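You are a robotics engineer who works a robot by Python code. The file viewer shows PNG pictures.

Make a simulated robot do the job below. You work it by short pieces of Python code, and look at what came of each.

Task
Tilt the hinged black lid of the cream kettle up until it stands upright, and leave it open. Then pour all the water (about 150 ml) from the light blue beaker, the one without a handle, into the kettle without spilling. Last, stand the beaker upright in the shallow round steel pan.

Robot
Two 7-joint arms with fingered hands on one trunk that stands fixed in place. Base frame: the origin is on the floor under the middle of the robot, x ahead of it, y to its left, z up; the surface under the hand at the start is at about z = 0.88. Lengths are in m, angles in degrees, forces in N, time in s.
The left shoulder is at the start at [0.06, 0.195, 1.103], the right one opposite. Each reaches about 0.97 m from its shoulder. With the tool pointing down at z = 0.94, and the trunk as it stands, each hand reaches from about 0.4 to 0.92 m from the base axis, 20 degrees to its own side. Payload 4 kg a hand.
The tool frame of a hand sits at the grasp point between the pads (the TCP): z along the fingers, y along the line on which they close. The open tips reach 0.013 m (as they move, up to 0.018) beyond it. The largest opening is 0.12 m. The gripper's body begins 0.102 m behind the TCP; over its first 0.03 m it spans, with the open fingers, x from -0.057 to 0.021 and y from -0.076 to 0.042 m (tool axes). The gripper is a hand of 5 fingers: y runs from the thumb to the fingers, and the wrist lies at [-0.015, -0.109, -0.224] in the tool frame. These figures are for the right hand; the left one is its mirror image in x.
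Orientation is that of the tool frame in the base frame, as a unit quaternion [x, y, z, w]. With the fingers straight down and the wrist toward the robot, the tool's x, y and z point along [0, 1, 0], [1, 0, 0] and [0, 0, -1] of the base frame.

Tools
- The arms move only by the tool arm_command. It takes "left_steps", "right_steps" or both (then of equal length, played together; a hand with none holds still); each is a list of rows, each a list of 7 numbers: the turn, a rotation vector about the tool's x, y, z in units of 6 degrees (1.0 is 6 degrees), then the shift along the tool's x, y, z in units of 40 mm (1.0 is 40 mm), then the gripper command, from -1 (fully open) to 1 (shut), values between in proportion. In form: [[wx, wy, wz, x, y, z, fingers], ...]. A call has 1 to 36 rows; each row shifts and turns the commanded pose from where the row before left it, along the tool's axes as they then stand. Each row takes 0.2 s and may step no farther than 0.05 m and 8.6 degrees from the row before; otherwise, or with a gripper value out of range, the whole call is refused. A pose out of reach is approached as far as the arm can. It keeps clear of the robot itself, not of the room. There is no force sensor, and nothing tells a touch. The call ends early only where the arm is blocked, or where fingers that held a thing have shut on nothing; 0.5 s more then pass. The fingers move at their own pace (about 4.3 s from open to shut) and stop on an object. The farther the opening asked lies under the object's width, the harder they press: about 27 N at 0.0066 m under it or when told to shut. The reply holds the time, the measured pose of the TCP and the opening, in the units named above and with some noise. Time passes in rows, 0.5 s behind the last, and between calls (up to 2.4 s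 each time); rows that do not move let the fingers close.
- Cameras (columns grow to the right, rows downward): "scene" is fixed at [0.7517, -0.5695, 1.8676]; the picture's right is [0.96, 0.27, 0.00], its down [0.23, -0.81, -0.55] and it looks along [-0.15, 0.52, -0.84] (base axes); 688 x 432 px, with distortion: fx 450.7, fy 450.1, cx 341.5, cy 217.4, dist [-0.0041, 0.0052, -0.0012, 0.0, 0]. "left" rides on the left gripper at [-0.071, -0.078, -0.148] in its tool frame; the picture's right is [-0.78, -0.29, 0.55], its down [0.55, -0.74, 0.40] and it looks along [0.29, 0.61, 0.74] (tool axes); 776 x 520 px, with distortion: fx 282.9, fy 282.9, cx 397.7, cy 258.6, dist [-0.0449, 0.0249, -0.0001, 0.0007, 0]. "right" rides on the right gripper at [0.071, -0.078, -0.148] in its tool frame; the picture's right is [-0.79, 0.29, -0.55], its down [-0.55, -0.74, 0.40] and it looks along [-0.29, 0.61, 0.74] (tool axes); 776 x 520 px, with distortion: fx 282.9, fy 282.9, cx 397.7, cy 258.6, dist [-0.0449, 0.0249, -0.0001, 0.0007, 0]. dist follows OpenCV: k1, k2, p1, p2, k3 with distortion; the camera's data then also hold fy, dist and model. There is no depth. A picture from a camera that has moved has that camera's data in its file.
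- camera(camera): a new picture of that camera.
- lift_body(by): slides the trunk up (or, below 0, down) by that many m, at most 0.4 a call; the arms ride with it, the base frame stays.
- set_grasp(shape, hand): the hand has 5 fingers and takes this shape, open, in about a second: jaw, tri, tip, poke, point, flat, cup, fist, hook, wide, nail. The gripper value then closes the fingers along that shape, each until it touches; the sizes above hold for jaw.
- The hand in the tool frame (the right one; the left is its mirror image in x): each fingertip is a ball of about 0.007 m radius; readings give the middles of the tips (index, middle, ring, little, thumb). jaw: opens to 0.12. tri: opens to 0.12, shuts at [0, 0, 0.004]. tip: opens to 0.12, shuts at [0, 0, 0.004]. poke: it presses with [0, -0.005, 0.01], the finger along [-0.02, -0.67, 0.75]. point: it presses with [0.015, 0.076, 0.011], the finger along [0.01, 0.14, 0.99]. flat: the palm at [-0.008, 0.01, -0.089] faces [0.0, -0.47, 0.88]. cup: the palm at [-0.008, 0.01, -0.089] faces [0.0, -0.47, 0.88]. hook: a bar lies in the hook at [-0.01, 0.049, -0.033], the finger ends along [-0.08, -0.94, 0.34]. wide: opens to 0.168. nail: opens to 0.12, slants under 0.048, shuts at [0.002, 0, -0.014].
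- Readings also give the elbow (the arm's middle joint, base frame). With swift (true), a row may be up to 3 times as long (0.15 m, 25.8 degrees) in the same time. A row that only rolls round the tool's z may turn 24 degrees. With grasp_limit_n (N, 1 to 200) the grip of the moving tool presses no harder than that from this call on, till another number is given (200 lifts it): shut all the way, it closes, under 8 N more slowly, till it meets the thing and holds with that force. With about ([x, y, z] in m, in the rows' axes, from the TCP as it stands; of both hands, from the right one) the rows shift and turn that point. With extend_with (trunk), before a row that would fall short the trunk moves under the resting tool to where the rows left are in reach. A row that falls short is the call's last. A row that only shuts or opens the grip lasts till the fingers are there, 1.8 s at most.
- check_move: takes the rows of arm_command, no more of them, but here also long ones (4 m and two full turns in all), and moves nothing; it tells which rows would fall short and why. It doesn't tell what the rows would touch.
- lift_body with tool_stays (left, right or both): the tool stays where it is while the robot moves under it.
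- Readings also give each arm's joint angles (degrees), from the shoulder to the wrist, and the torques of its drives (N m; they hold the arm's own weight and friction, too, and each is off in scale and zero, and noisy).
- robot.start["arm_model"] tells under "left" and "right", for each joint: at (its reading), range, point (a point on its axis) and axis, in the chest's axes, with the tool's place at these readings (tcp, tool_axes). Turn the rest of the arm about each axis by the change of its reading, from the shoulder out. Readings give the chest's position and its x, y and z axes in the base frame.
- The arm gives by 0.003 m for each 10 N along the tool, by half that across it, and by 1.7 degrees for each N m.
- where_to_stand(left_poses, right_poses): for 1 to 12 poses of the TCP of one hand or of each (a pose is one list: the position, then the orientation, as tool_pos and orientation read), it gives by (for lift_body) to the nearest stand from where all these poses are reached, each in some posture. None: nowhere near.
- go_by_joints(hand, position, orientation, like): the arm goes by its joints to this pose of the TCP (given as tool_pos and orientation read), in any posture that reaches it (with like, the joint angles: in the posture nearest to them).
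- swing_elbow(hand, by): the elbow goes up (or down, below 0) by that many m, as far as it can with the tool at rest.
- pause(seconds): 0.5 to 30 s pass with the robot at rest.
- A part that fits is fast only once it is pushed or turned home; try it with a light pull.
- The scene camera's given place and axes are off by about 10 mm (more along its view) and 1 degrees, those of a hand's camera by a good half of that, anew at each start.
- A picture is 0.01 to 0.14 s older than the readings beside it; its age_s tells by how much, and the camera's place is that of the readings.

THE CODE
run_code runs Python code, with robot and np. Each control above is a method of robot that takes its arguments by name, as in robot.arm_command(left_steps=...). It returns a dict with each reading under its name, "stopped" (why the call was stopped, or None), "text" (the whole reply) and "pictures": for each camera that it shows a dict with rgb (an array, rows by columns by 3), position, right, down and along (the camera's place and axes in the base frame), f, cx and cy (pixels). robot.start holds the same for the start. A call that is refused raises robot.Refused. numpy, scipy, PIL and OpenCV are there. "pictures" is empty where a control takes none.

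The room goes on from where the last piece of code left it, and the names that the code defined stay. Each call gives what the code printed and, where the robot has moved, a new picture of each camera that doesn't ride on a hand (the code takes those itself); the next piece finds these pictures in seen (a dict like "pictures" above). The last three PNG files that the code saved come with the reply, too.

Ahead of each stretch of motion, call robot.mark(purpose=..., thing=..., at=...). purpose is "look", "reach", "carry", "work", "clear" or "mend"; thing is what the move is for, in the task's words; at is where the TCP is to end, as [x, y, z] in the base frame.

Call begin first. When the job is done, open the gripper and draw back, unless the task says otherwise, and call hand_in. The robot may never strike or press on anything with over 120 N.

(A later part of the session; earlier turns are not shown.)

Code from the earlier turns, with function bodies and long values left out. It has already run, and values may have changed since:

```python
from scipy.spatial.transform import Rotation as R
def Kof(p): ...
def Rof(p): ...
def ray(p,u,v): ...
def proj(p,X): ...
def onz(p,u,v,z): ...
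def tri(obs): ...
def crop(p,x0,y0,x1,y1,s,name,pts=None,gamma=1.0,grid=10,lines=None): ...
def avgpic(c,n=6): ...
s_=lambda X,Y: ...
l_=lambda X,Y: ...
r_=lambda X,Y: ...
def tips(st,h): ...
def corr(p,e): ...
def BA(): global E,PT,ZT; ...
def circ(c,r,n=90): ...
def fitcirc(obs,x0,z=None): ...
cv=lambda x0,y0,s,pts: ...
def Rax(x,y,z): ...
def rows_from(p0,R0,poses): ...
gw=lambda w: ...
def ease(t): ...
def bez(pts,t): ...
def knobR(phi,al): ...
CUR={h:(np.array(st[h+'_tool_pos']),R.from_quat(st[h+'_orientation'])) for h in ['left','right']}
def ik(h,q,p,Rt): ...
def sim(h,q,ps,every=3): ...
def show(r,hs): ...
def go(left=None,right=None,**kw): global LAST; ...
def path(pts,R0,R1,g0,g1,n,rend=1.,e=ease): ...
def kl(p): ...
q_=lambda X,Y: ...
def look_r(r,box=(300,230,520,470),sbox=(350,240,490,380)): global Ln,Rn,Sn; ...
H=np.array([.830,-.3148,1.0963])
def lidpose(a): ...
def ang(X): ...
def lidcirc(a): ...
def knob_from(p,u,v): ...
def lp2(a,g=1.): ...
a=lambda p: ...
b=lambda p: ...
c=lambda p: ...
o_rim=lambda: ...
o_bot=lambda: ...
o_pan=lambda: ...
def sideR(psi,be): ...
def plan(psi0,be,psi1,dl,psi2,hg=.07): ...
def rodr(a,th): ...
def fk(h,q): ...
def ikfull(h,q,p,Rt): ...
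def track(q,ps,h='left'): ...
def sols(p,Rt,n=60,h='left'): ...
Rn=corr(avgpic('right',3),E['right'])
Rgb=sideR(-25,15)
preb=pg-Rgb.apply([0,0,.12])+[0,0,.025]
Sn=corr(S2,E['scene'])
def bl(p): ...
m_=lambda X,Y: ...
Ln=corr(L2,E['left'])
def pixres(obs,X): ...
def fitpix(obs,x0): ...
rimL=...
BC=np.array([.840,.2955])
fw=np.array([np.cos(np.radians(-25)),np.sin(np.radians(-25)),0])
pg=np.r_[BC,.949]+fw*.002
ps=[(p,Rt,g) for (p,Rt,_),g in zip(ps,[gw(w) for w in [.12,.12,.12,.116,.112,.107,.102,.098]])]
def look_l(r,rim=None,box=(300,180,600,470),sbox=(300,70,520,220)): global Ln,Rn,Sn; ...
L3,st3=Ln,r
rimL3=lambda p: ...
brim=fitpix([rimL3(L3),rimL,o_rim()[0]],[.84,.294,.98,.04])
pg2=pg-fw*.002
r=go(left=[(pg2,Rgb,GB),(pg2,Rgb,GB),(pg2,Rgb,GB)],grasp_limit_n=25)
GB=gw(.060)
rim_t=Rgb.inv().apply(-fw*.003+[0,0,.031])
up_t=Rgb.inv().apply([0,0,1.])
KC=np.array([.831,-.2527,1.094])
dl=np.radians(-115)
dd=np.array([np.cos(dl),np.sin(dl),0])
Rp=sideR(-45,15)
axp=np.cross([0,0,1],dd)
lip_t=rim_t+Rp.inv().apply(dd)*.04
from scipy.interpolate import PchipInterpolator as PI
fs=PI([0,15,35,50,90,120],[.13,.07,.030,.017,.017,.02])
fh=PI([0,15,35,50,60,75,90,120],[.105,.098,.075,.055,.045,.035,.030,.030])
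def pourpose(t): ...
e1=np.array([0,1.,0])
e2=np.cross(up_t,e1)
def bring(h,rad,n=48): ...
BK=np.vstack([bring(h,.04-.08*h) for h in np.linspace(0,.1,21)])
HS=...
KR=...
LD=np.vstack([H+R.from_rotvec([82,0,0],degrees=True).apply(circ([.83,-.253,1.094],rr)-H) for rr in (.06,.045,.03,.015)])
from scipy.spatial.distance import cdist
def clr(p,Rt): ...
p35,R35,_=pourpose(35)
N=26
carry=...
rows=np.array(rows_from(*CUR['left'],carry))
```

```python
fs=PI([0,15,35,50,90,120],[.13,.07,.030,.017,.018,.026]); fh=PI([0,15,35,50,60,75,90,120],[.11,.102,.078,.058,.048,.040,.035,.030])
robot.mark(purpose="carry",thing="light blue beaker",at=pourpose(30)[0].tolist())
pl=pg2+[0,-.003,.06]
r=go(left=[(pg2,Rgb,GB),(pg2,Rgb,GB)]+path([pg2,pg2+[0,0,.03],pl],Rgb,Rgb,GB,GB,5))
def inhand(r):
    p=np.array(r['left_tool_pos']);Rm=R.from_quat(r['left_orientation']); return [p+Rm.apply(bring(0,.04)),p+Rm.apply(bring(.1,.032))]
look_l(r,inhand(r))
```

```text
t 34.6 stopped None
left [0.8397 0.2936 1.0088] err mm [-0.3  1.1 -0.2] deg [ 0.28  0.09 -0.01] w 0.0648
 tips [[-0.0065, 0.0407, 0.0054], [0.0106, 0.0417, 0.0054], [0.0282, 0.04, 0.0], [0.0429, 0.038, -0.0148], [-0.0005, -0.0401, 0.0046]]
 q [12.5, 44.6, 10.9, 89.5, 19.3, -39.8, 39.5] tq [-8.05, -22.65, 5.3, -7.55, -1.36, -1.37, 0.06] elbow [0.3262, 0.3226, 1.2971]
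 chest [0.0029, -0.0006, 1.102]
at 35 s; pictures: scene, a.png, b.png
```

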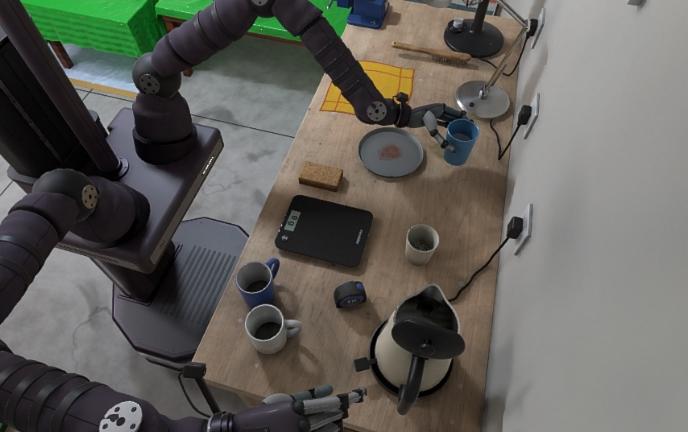

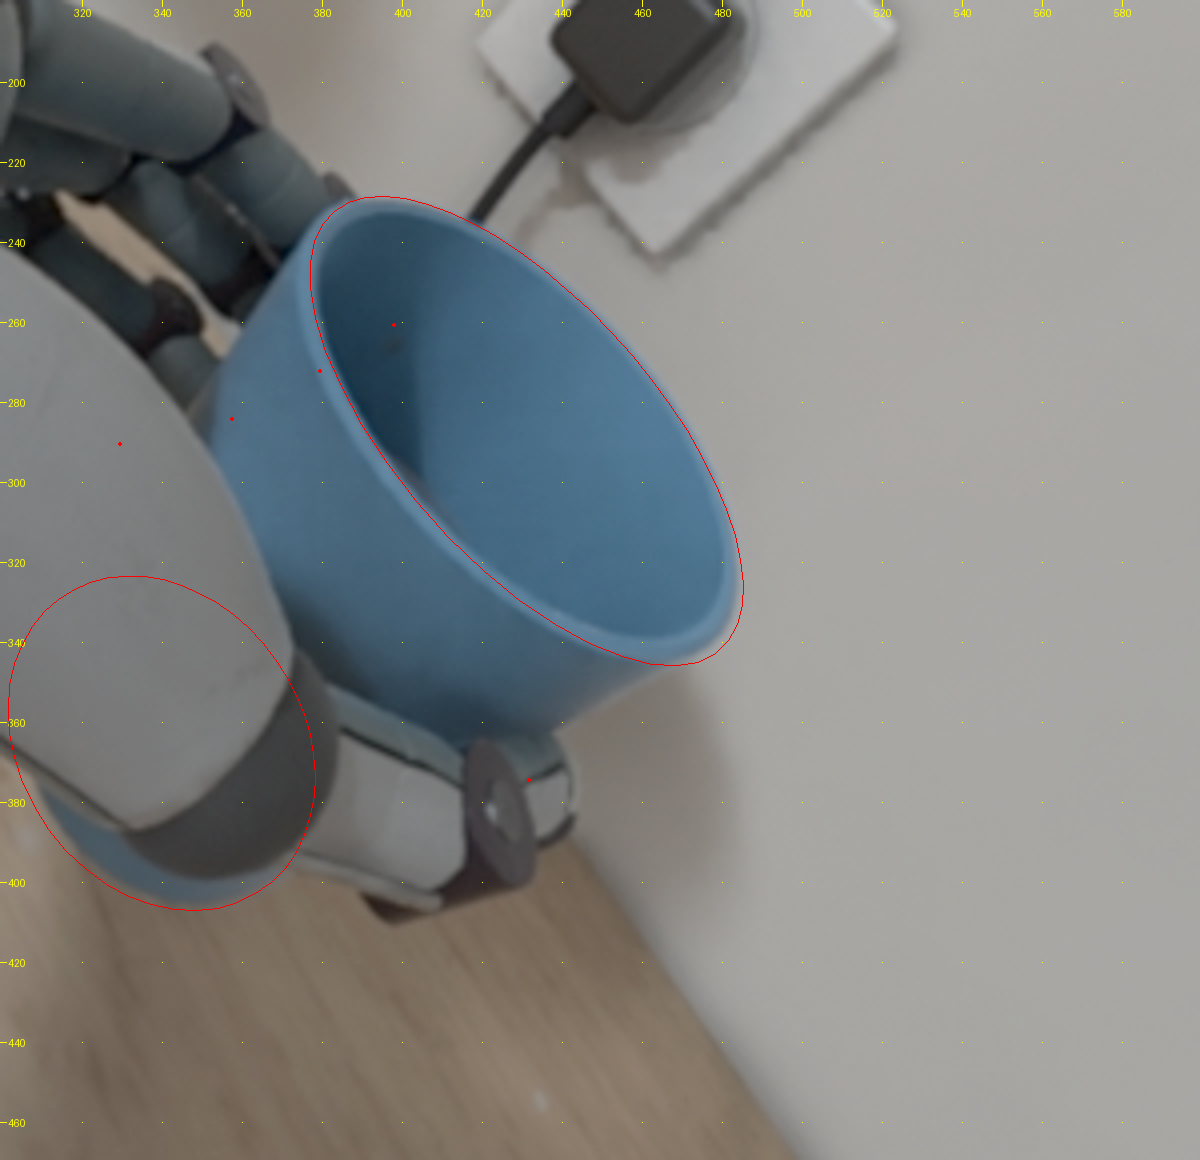

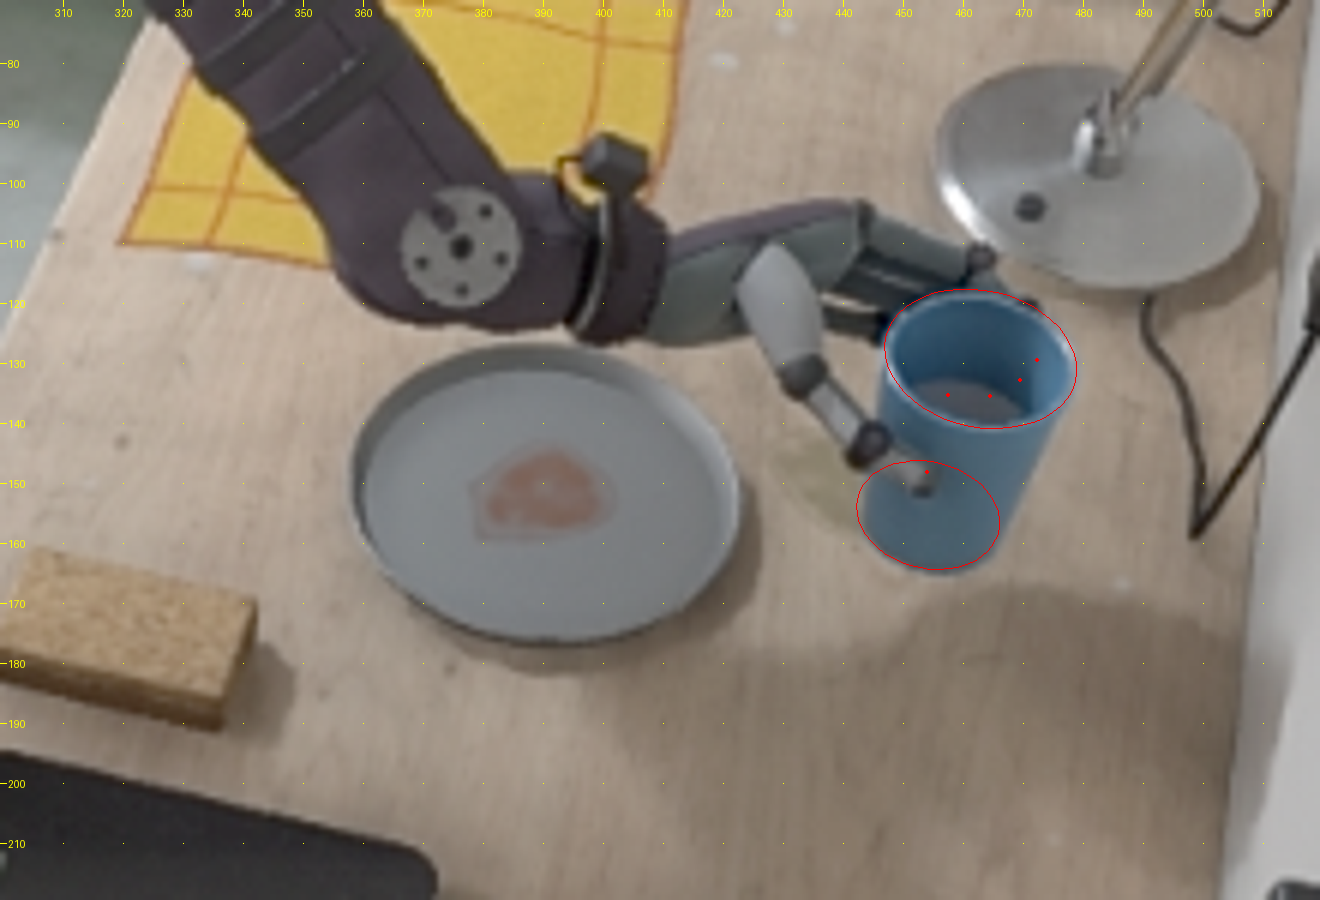

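```python
p30,R30,_=pourpose(30); N=24
carry=path([pl,pl+[0,-.02,.14],[.84,.12,1.2],p30+[.012,.12,.012],p30],Rgb,Rp,GB,GB,N,rend=.8)
carry=[(p,R.from_rotvec(axp*30*ease(np.clip((i+1-13)/(N-13),0,1)),degrees=True)*Rt,g) for i,(p,Rt,g) in enumerate(carry)]
print(np.min([clr(p,Rt) for p,Rt,g in carry],0))
robot.mark(purpose="carry",thing="light blue beaker",at=p30.tolist())
r=go(left=carry)
def look_p(r):
    global Rn
    rim=inhand(r)+[circ(KC,.056)]
    look_l(r,rim,box=(290,190,640,520),sbox=(330,200,520,380))
    Rn=corr(avgpic('right',3),E['right']); crop(Rn,60,190,360,430,4,'c.png',gamma=.65,grid=20,lines=[(proj(Rn,X),'red') for X in rim])
look_p(r)
```

```text
[23.8938 76.6251 45.9953 91.65   86.3146]
t 40.2 stopped None
left [ 0.8703 -0.1742  1.172 ] err mm [0.3 1.5 0.7] deg [-0.17 -0.01 -0.02] w 0.0647
 tips [[-0.0065, 0.0407, 0.0054], [0.0112, 0.0414, 0.0046], [0.0277, 0.0384, -0.001], [0.0429, 0.038, -0.0148], [-0.0005, -0.0401, 0.0046]]
 q [-33.6, 62.2, -3.3, 49.5, 62.1, -33.2, -20.3] tq [-8.13, -24.82, 1.46, -10.25, -1.34, -0.55, 0.07] elbow [0.3365, 0.0704, 1.2897]
 chest [0.003, -0.0026, 1.1034]
at 40 s; pictures: scene, a.png, b.png, c.png
```

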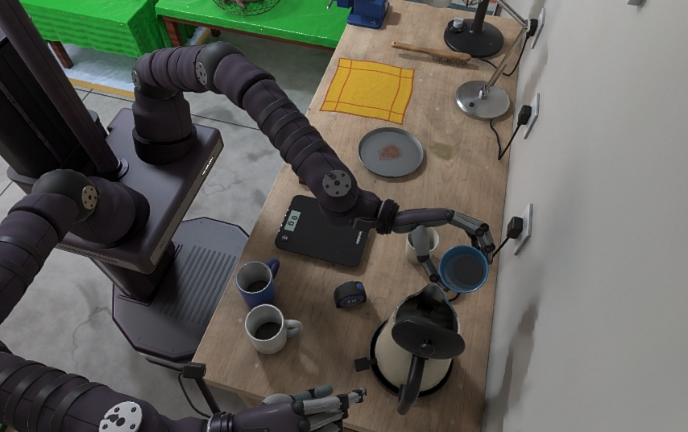

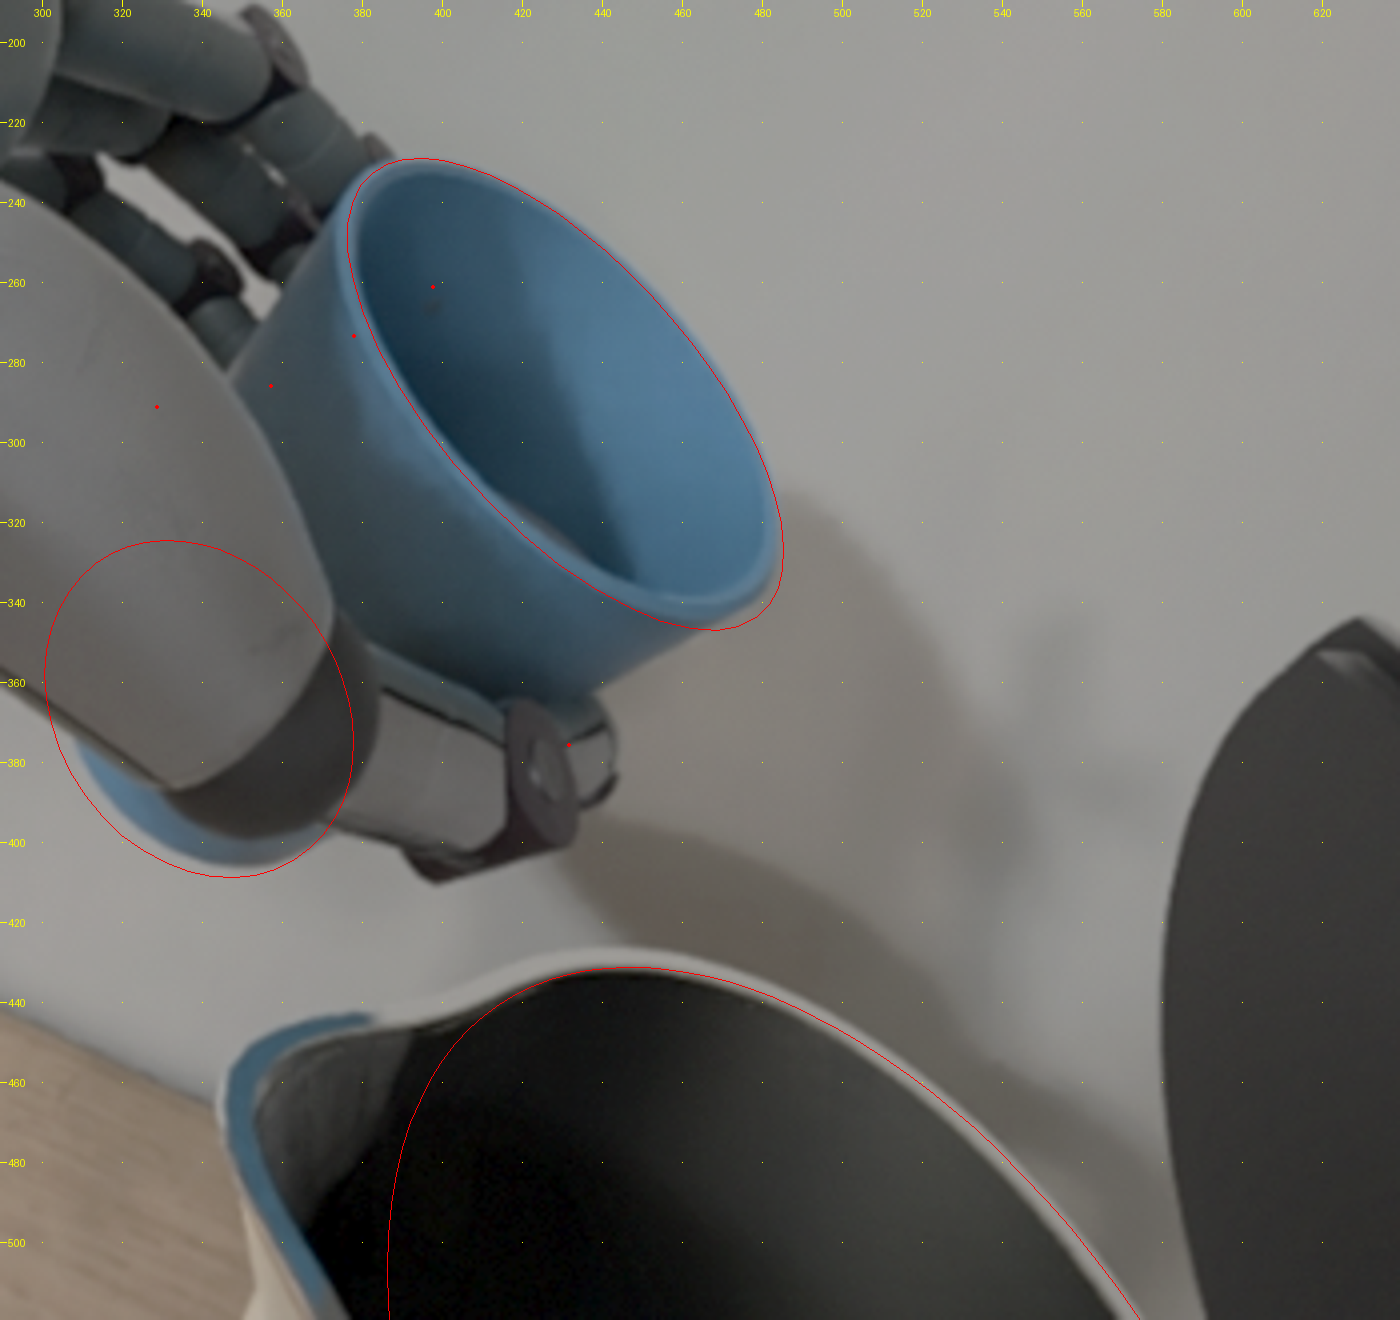

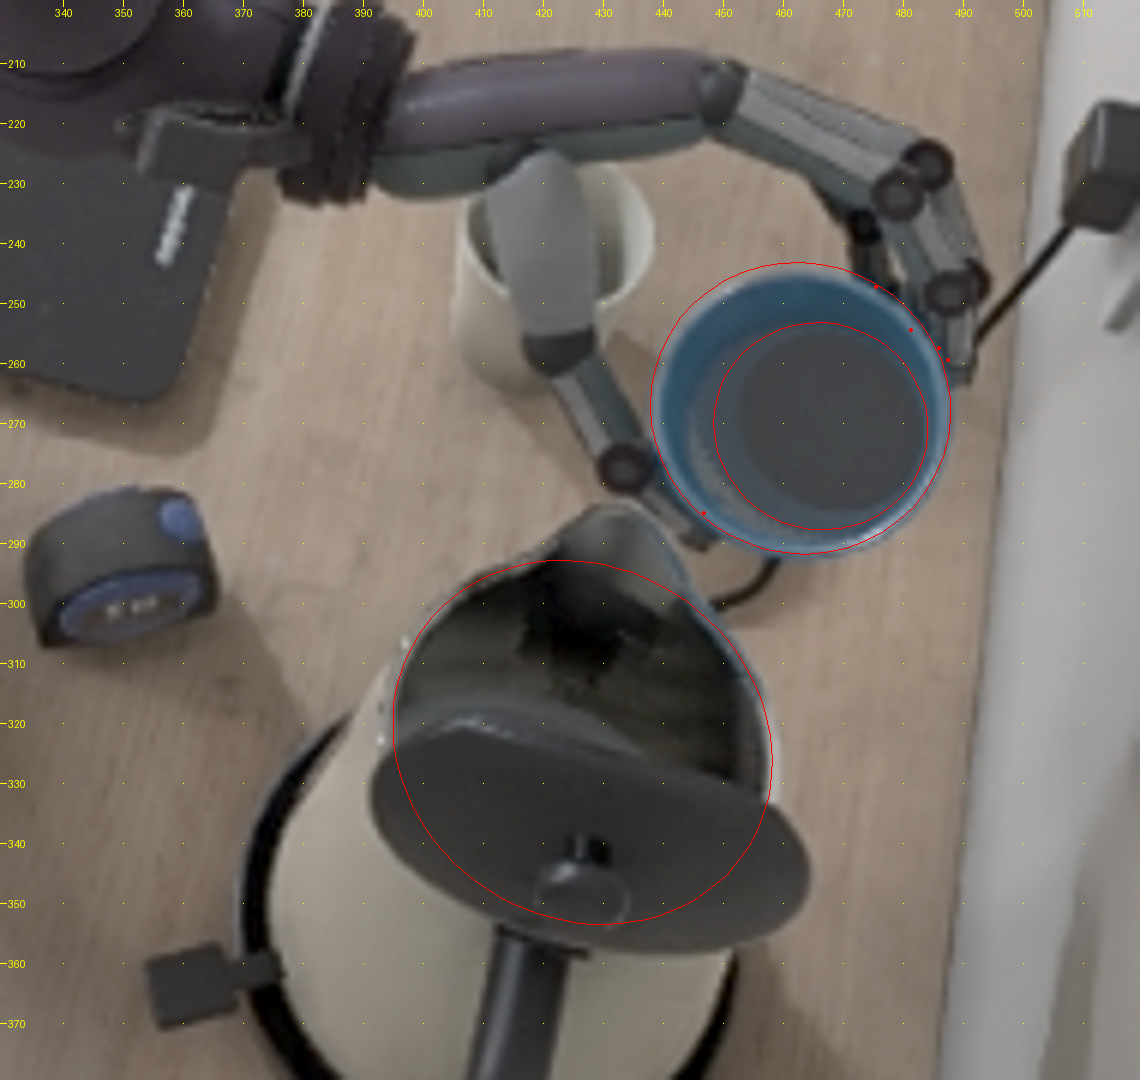

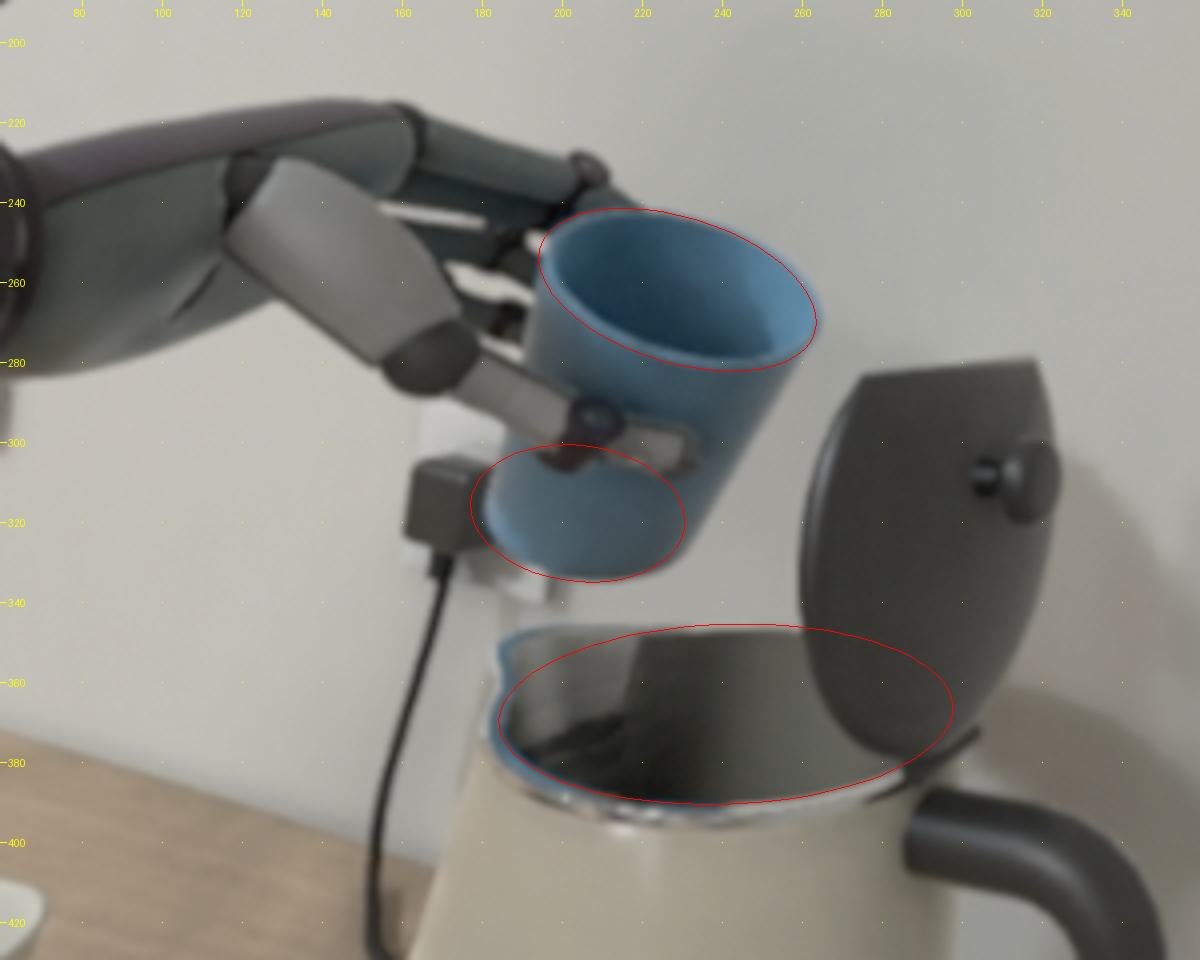

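```python
for t in (60,80,100,112):
    p,Rt,_=pourpose(t); cam=p+Rt.apply([-.071,-.078,-.148]); print(t,cam.round(3),np.linalg.norm(cam[:2]-KC[:2]).round(3),clr(p,Rt).round(0),np.linalg.norm(tips(r,'right')-cam,axis=1).min().round(3))
    assert np.linalg.norm(cam[:2]-KC[:2])>.11
robot.mark(purpose="work",thing="water from the light blue beaker into the kettle",at=pourpose(112)[0].tolist())
ts=[32,36,40,44,47]+list(np.arange(49.5,88,1.8))+[90,93,96.5,100]
print(len(ts))
r=go(left=[pourpose(t) for t in ts])
look_p(r)
```

```text
60 [ 0.684 -0.233  1.187] 0.148 [23. 60. 20. 84. 87.] 0.196
80 [ 0.68  -0.244  1.153] 0.152 [34. 54. 17. 79. 88.] 0.187
100 [ 0.679 -0.245  1.122] 0.152 [42. 41. 20. 46. 93.] 0.192
112 [ 0.682 -0.239  1.104] 0.15 [44. 32. 24. 27. 97.] 0.203
31
t 46.8 stopped None
left [ 0.8506 -0.2149  1.1701] err mm [-1.2 -0.2 -0.5] deg [-0.34  0.4   0.09] w 0.0647
 tips [[-0.0047, 0.0411, 0.0049], [0.0113, 0.0404, 0.0046], [0.0277, 0.0384, -0.001], [0.0418, 0.0367, -0.0154], [-0.001, -0.0408, 0.0037]]
 q [-47.3, 71.1, -23.3, 55.3, 31.3, -45.2, -39.4] tq [-7.61, -23.89, -2.39, -9.19, -1.35, -1.41, 0.02] elbow [0.3028, -0.0068, 1.2622]
 chest [0.0027, -0.0029, 1.1034]
at 48 s; pictures: scene, a.png, b.png, c.png
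```

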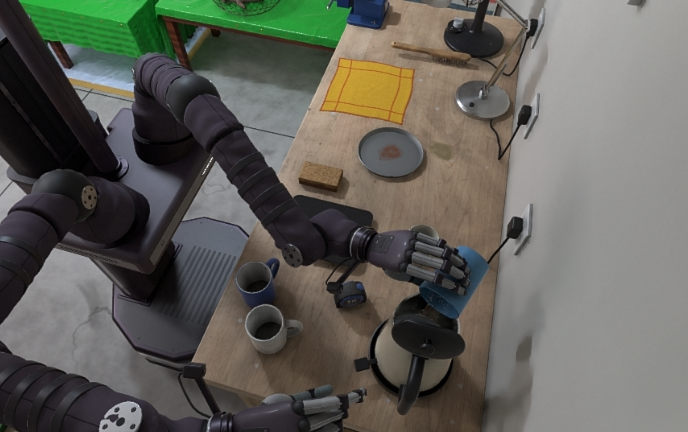

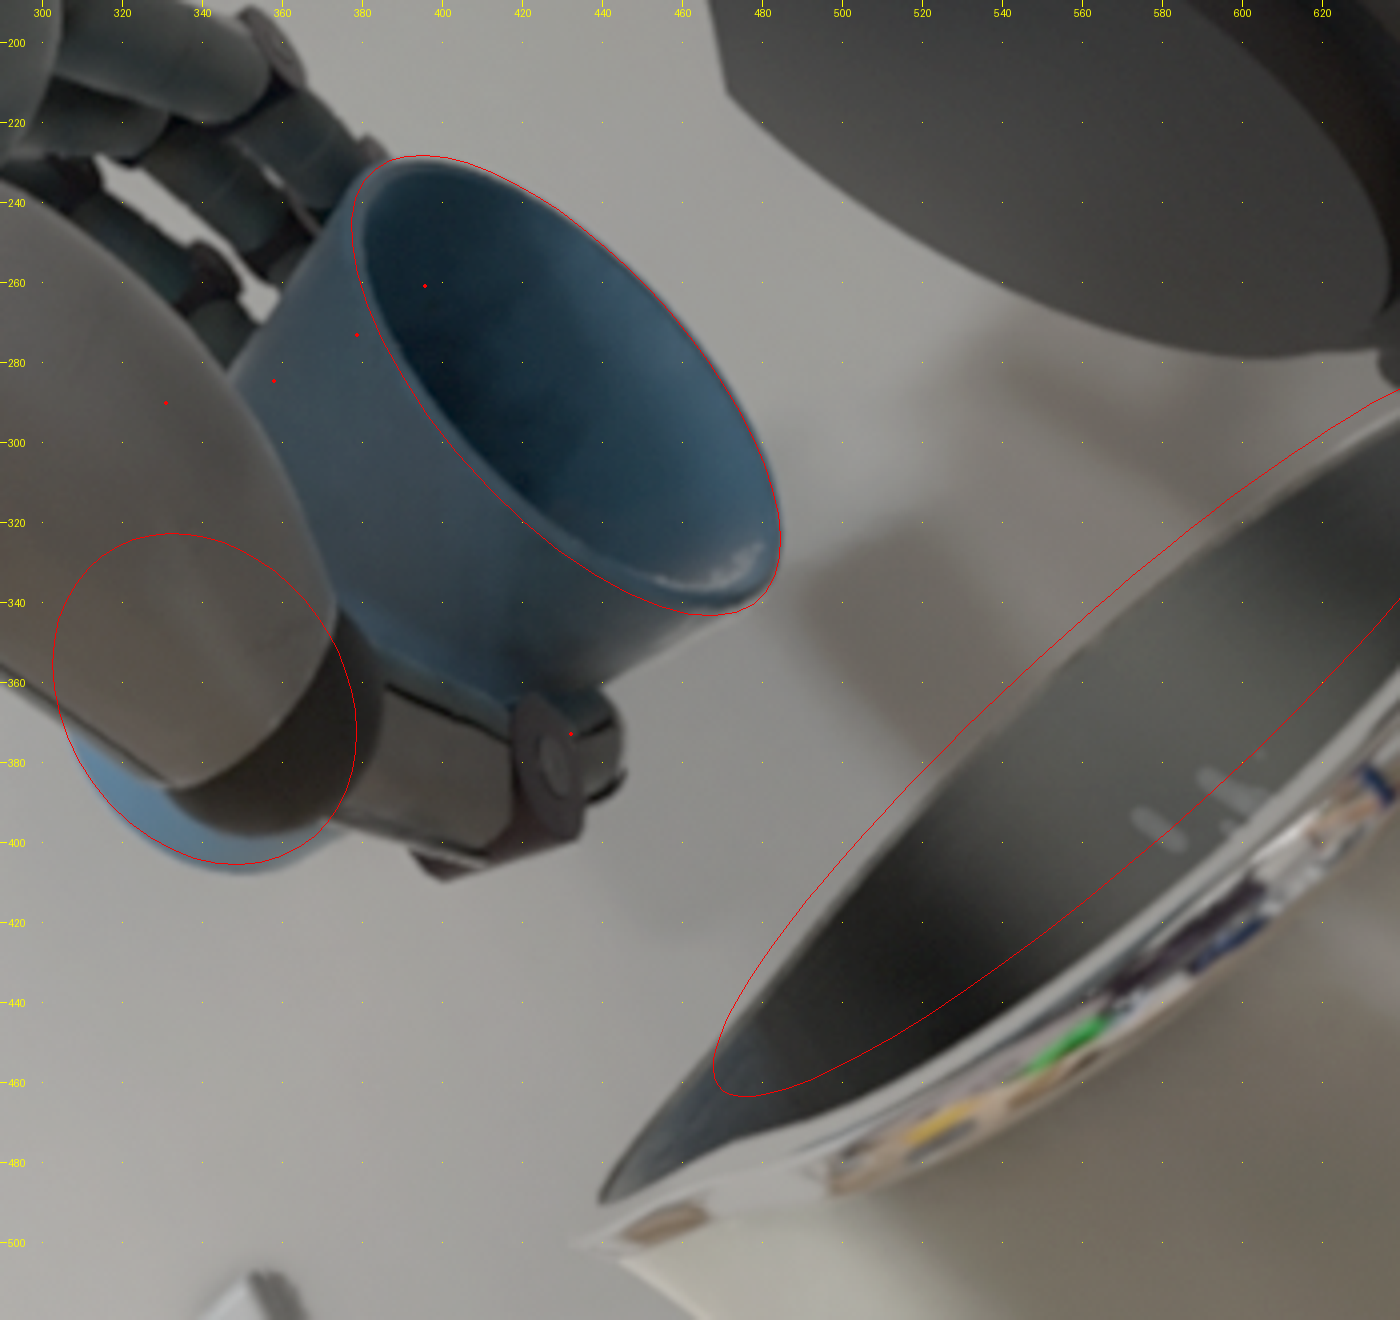

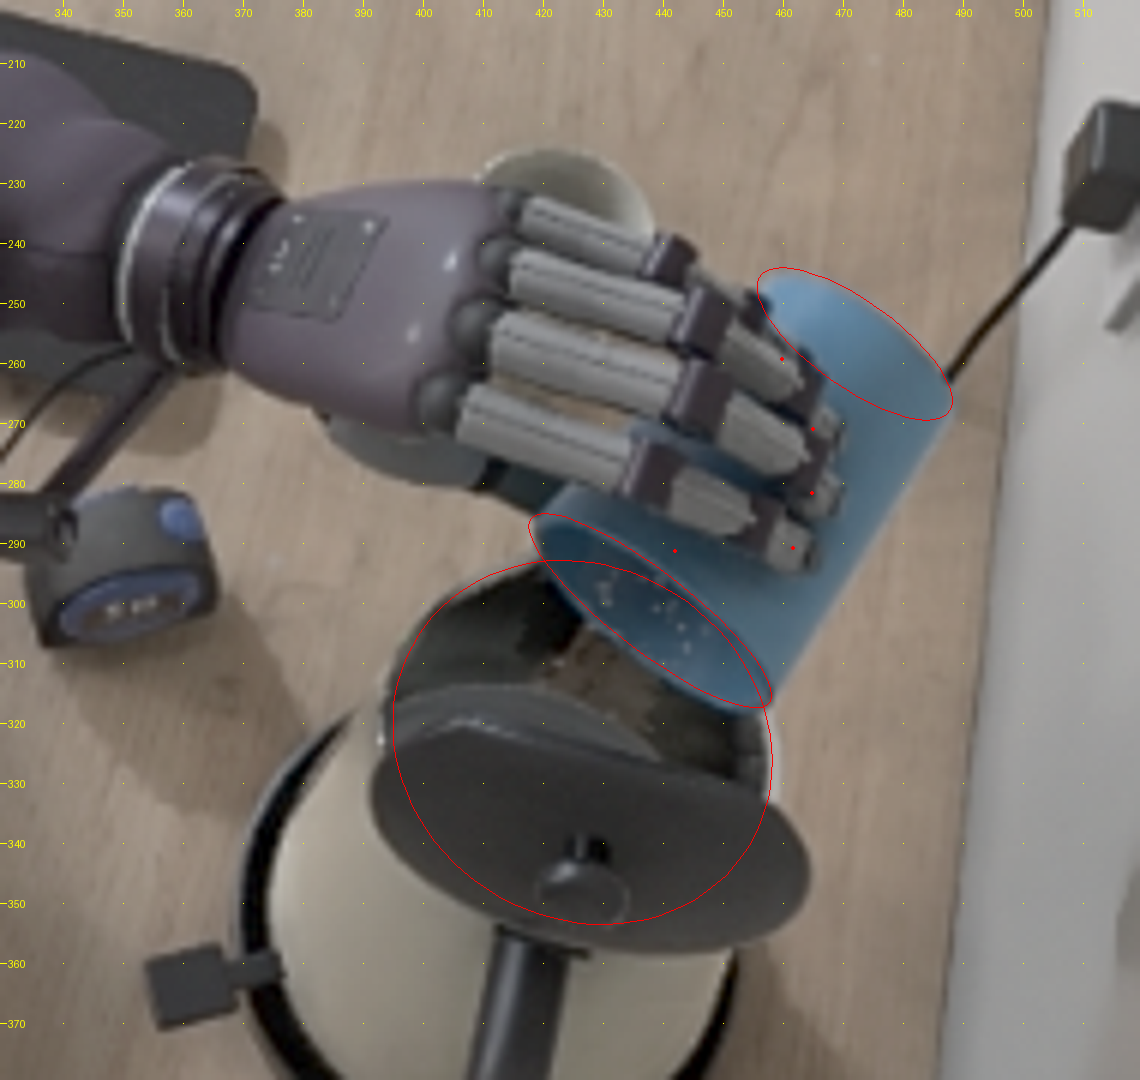

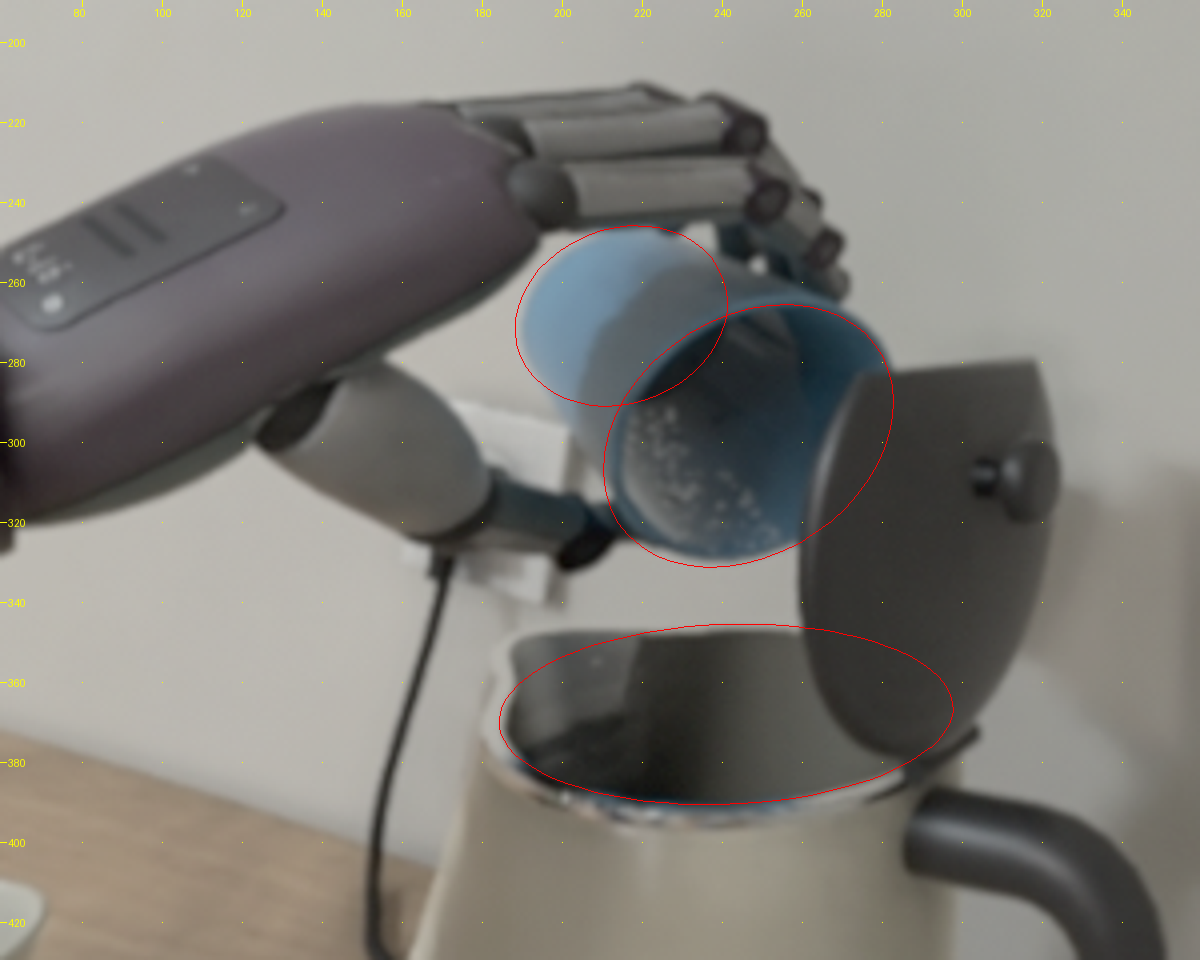

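```python
r=go(left=[pourpose(t) for t in [103,107,111,113]+[113]*6])
look_p(r)
```

```text
t 50.2 stopped None
left [ 0.8489 -0.2207  1.1723] err mm [-0.2 -0.1 -0.3] deg [-0.11  0.28  0.21] w 0.0647
 tips [[-0.0047, 0.0411, 0.0049], [0.0113, 0.0404, 0.0046], [0.0277, 0.0384, -0.001], [0.0418, 0.0367, -0.0154], [-0.001, -0.0408, 0.0037]]
 q [-49.0, 72.7, -27.2, 56.4, 26.1, -46.0, -44.0] tq [-7.04, -24.37, -2.69, -9.41, -1.17, -1.4, 0.05] elbow [0.2988, -0.0149, 1.2542]
 chest [0.0027, -0.0029, 1.1034]
at 50 s; pictures: scene, a.png, b.png, c.png
```

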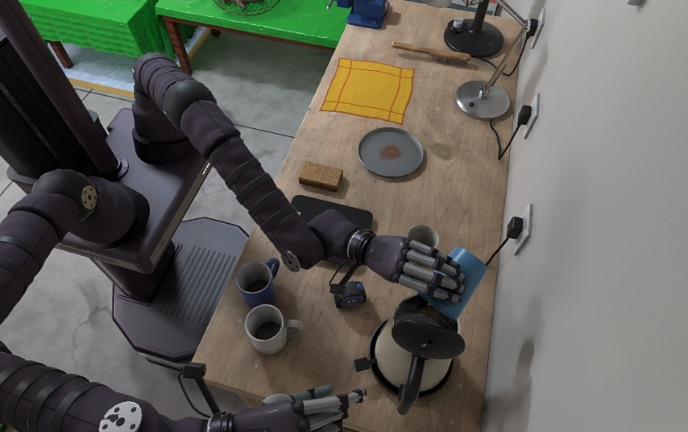

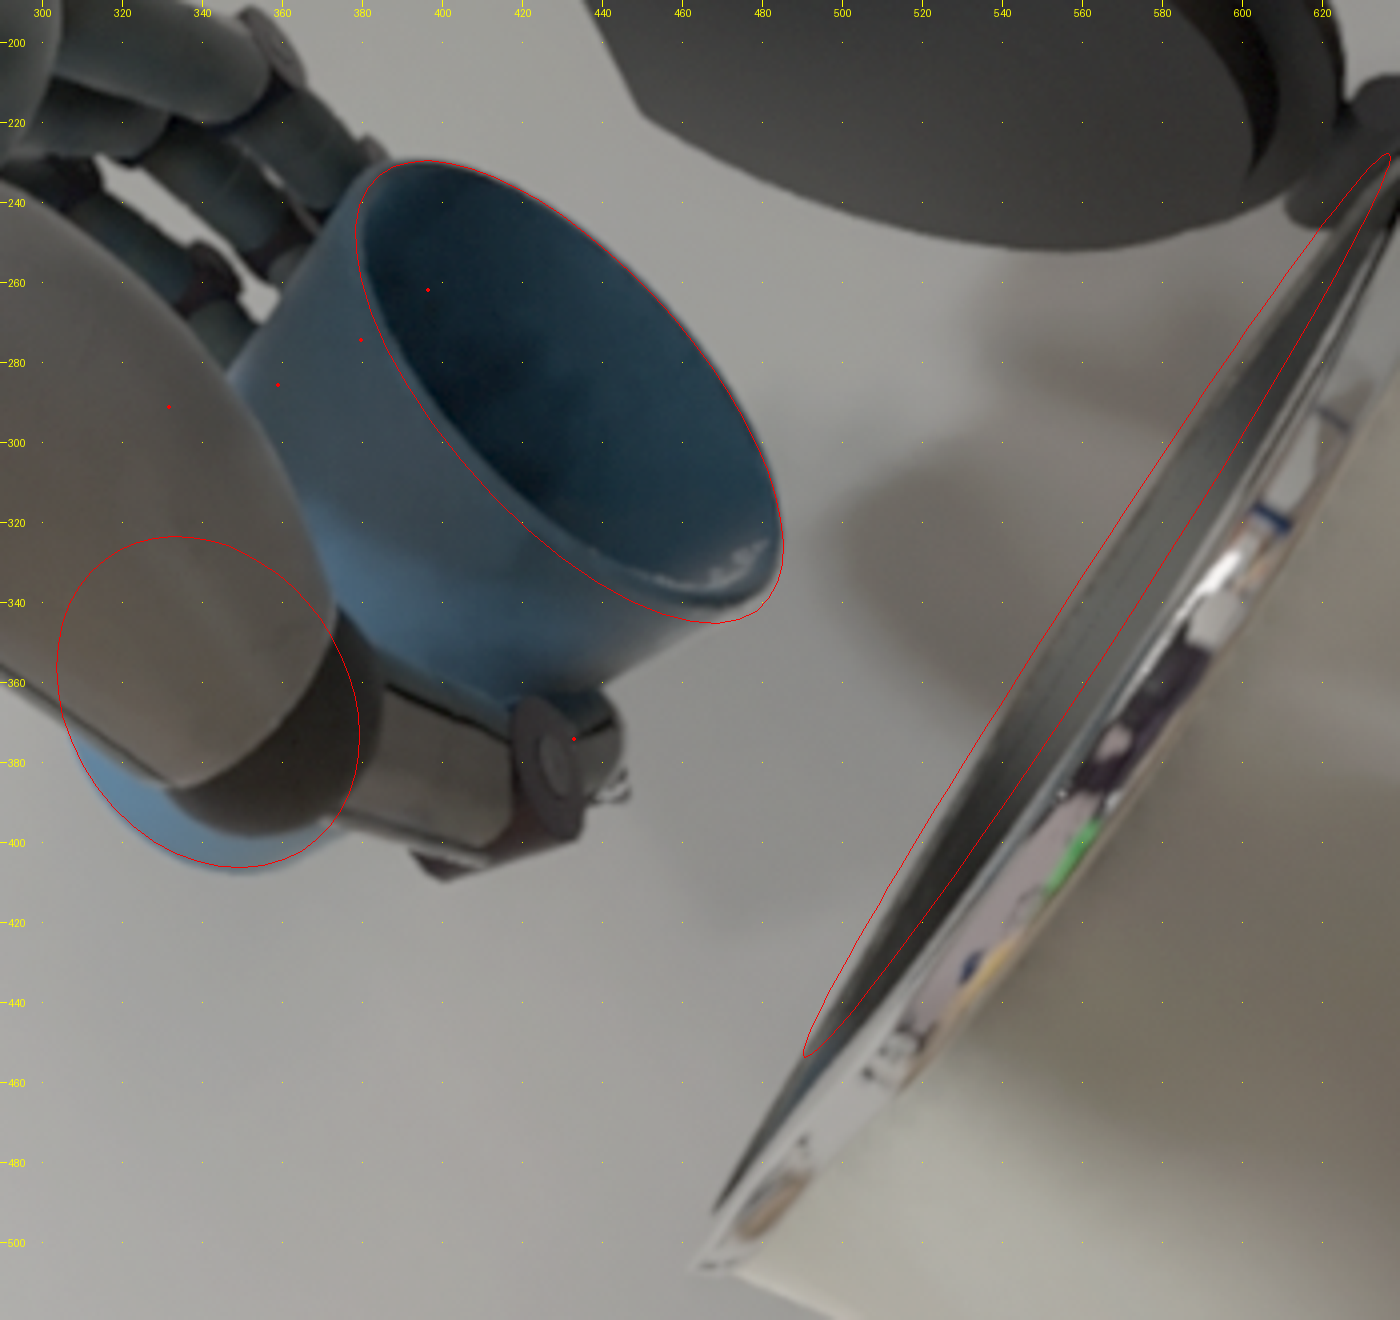

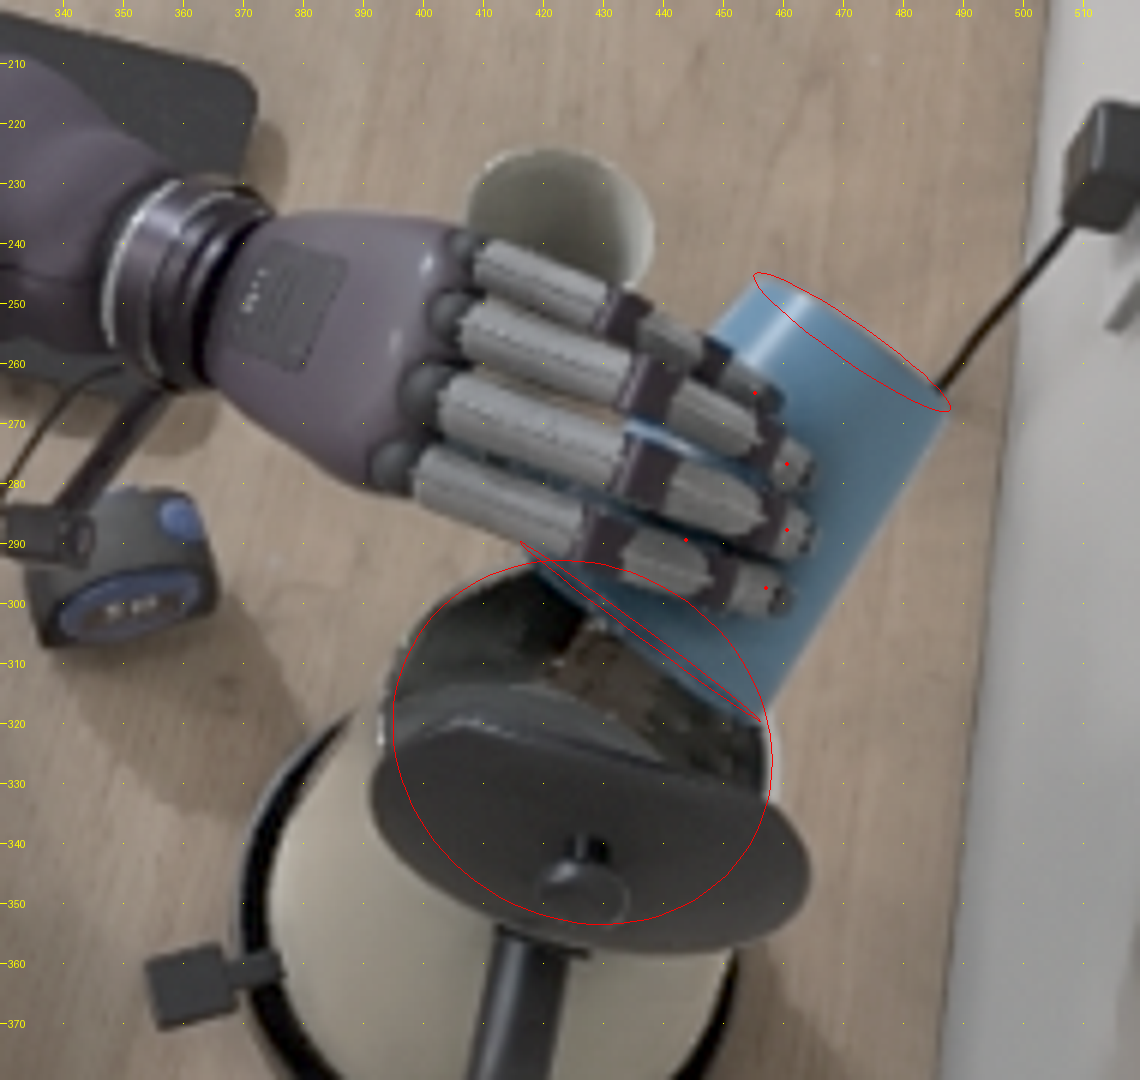

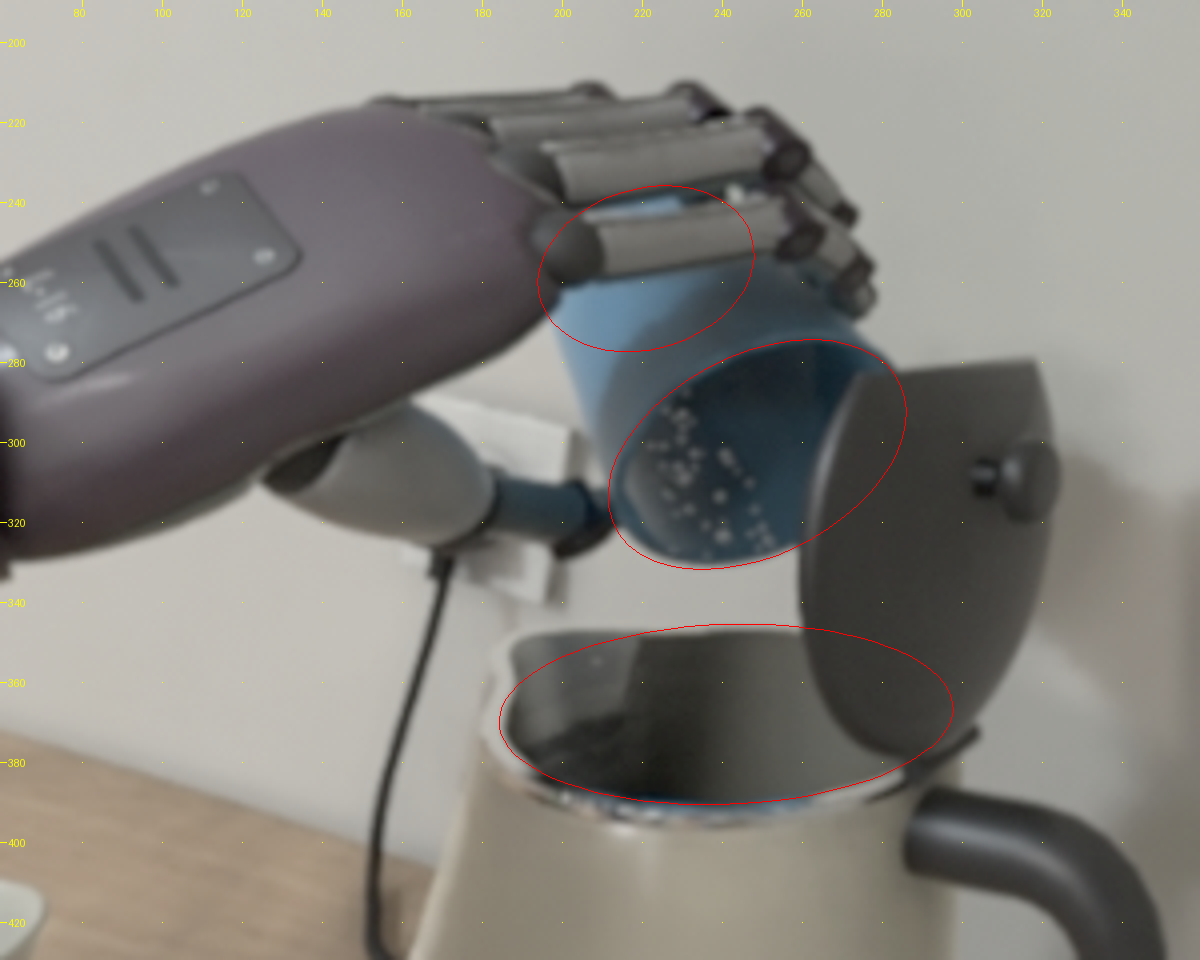

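```python
Rpl=sideR(-25,16.5); PC=np.array([.665,.304]); ppl=np.r_[PC,.952]+fw*.002; pab=ppl+[0,0,.025]
ps=[pourpose(t) for t in [110,104,96,88,80,72]]
ps=[(p+[0,0,.002*i],Rt,g) for i,(p,Rt,g) in enumerate(ps)]
N=22; p72=ps[-1][0]
back=path([p72,p72+[.005,.06,.04],[.70,.22,1.2],ppl+[0,0,.15],pab],Rp,Rpl,GB,GB,N,rend=.9,e=lambda t:ease(t)*.85+.15*(1-(1-t)**2))
tl_=[64,56,48,40,32,24,17,11,6,2]+[0]*(N-10)
ps+=[(p,R.from_rotvec(axp*t,degrees=True)*Rt,g) for t,(p,Rt,g) in zip(tl_,back)]
print(np.min([clr(p,Rt) for p,Rt,g in ps],0))
rows=np.array(rows_from(*CUR['left'],ps)); print(np.linalg.norm(rows[:,:3],axis=1).max()*6,(np.linalg.norm(rows[:,3:6],axis=1)*40).round(0))
sim('left',r['left_joint angles'],ps)
assert np.min([clr(p,Rt) for p,Rt,g in ps])>15
robot.mark(purpose="carry",thing="light blue beaker into the shallow round steel pan",at=ppl.tolist())
r=go(left=ps)
look_l(r,inhand(r)+[circ([*PC,.8935],.094)],box=(180,180,560,520),sbox=(250,60,470,210))
```

```text
[38.9985 33.5614 23.1583 30.3356 86.9647]
8.081442237058805 [ 1.  3.  4.  5.  5.  4. 12. 18. 23. 27. 31. 35. 37. 39. 41. 42. 42. 41.
 40. 39. 36. 34. 30. 26. 21. 16. 10.  3.]
0 [ 0.85  -0.219  1.172] [-48.  74. -26.  54.  27. -45. -43.] elbow [ 0.3  -0.01  1.25] wrist [ 0.62 -0.14  1.13] 0.0
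3 [ 0.855 -0.208  1.173] [-45.  70. -19.  52.  36. -43. -37.] elbow [0.31 0.   1.26] wrist [ 0.62 -0.15  1.15] 0.0
6 [ 0.858 -0.19   1.178] [-41.  66. -13.  52.  46. -40. -29.] elbow [0.32 0.03 1.28] wrist [ 0.62 -0.13  1.17] 0.0
9 [ 0.841 -0.126  1.19 ] [-37.  54.  -8.  66.  50. -41. -12.] elbow [0.31 0.09 1.33] wrist [ 0.6  -0.08  1.2 ] 0.0
12 [ 0.805 -0.029  1.19 ] [-31.  40.  -5.  83.  52. -39.   6.] elbow [0.28 0.16 1.38] wrist [0.56 0.01 1.22] 0.0
15 [0.76  0.083 1.175] [-23.  27.  -5. 100.  50. -35.  22.] elbow [0.24 0.23 1.41] wrist [0.52 0.11 1.22] 0.0
18 [0.714 0.192 1.139] [-15.  19.  -6. 114.  36. -38.  36.] elbow [0.2  0.27 1.42] wrist [0.47 0.21 1.19] 0.0
21 [0.68  0.273 1.077] [ -5.  20.  -6. 124.  19. -46.  51.] elbow [0.21 0.3  1.41] wrist [0.44 0.27 1.13] 0.0
24 [0.668 0.301 1.006] [  1.  28.  -7. 126.  11. -56.  59.] elbow [0.26 0.3  1.38] wrist [0.42 0.3  1.06] 0.0
27 [0.667 0.303 0.977] [  3.  33.  -7. 126.   9. -60.  60.] elbow [0.28 0.31 1.36] wrist [0.42 0.3  1.03] 0.0
t 57.1 stopped None
left [0.6655 0.3014 0.9766] err mm [-1.3 -1.8 -0.4] deg [0.19 0.02 0.06] w 0.0647
 tips [[-0.0047, 0.0411, 0.0049], [0.0113, 0.0404, 0.0046], [0.0277, 0.0384, -0.001], [0.0418, 0.0367, -0.0154], [-0.001, -0.0408, 0.0037]]
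 q [1.9, 32.3, -8.0, 126.7, 8.5, -60.7, 61.2] tq [-5.83, -16.23, 2.4, -4.81, -0.72, -1.49, -0.03] elbow [0.277, 0.3049, 1.3599]
 chest [0.0019, 0.0003, 1.1027]
at 57 s; pictures: scene, a.png, b.png
```

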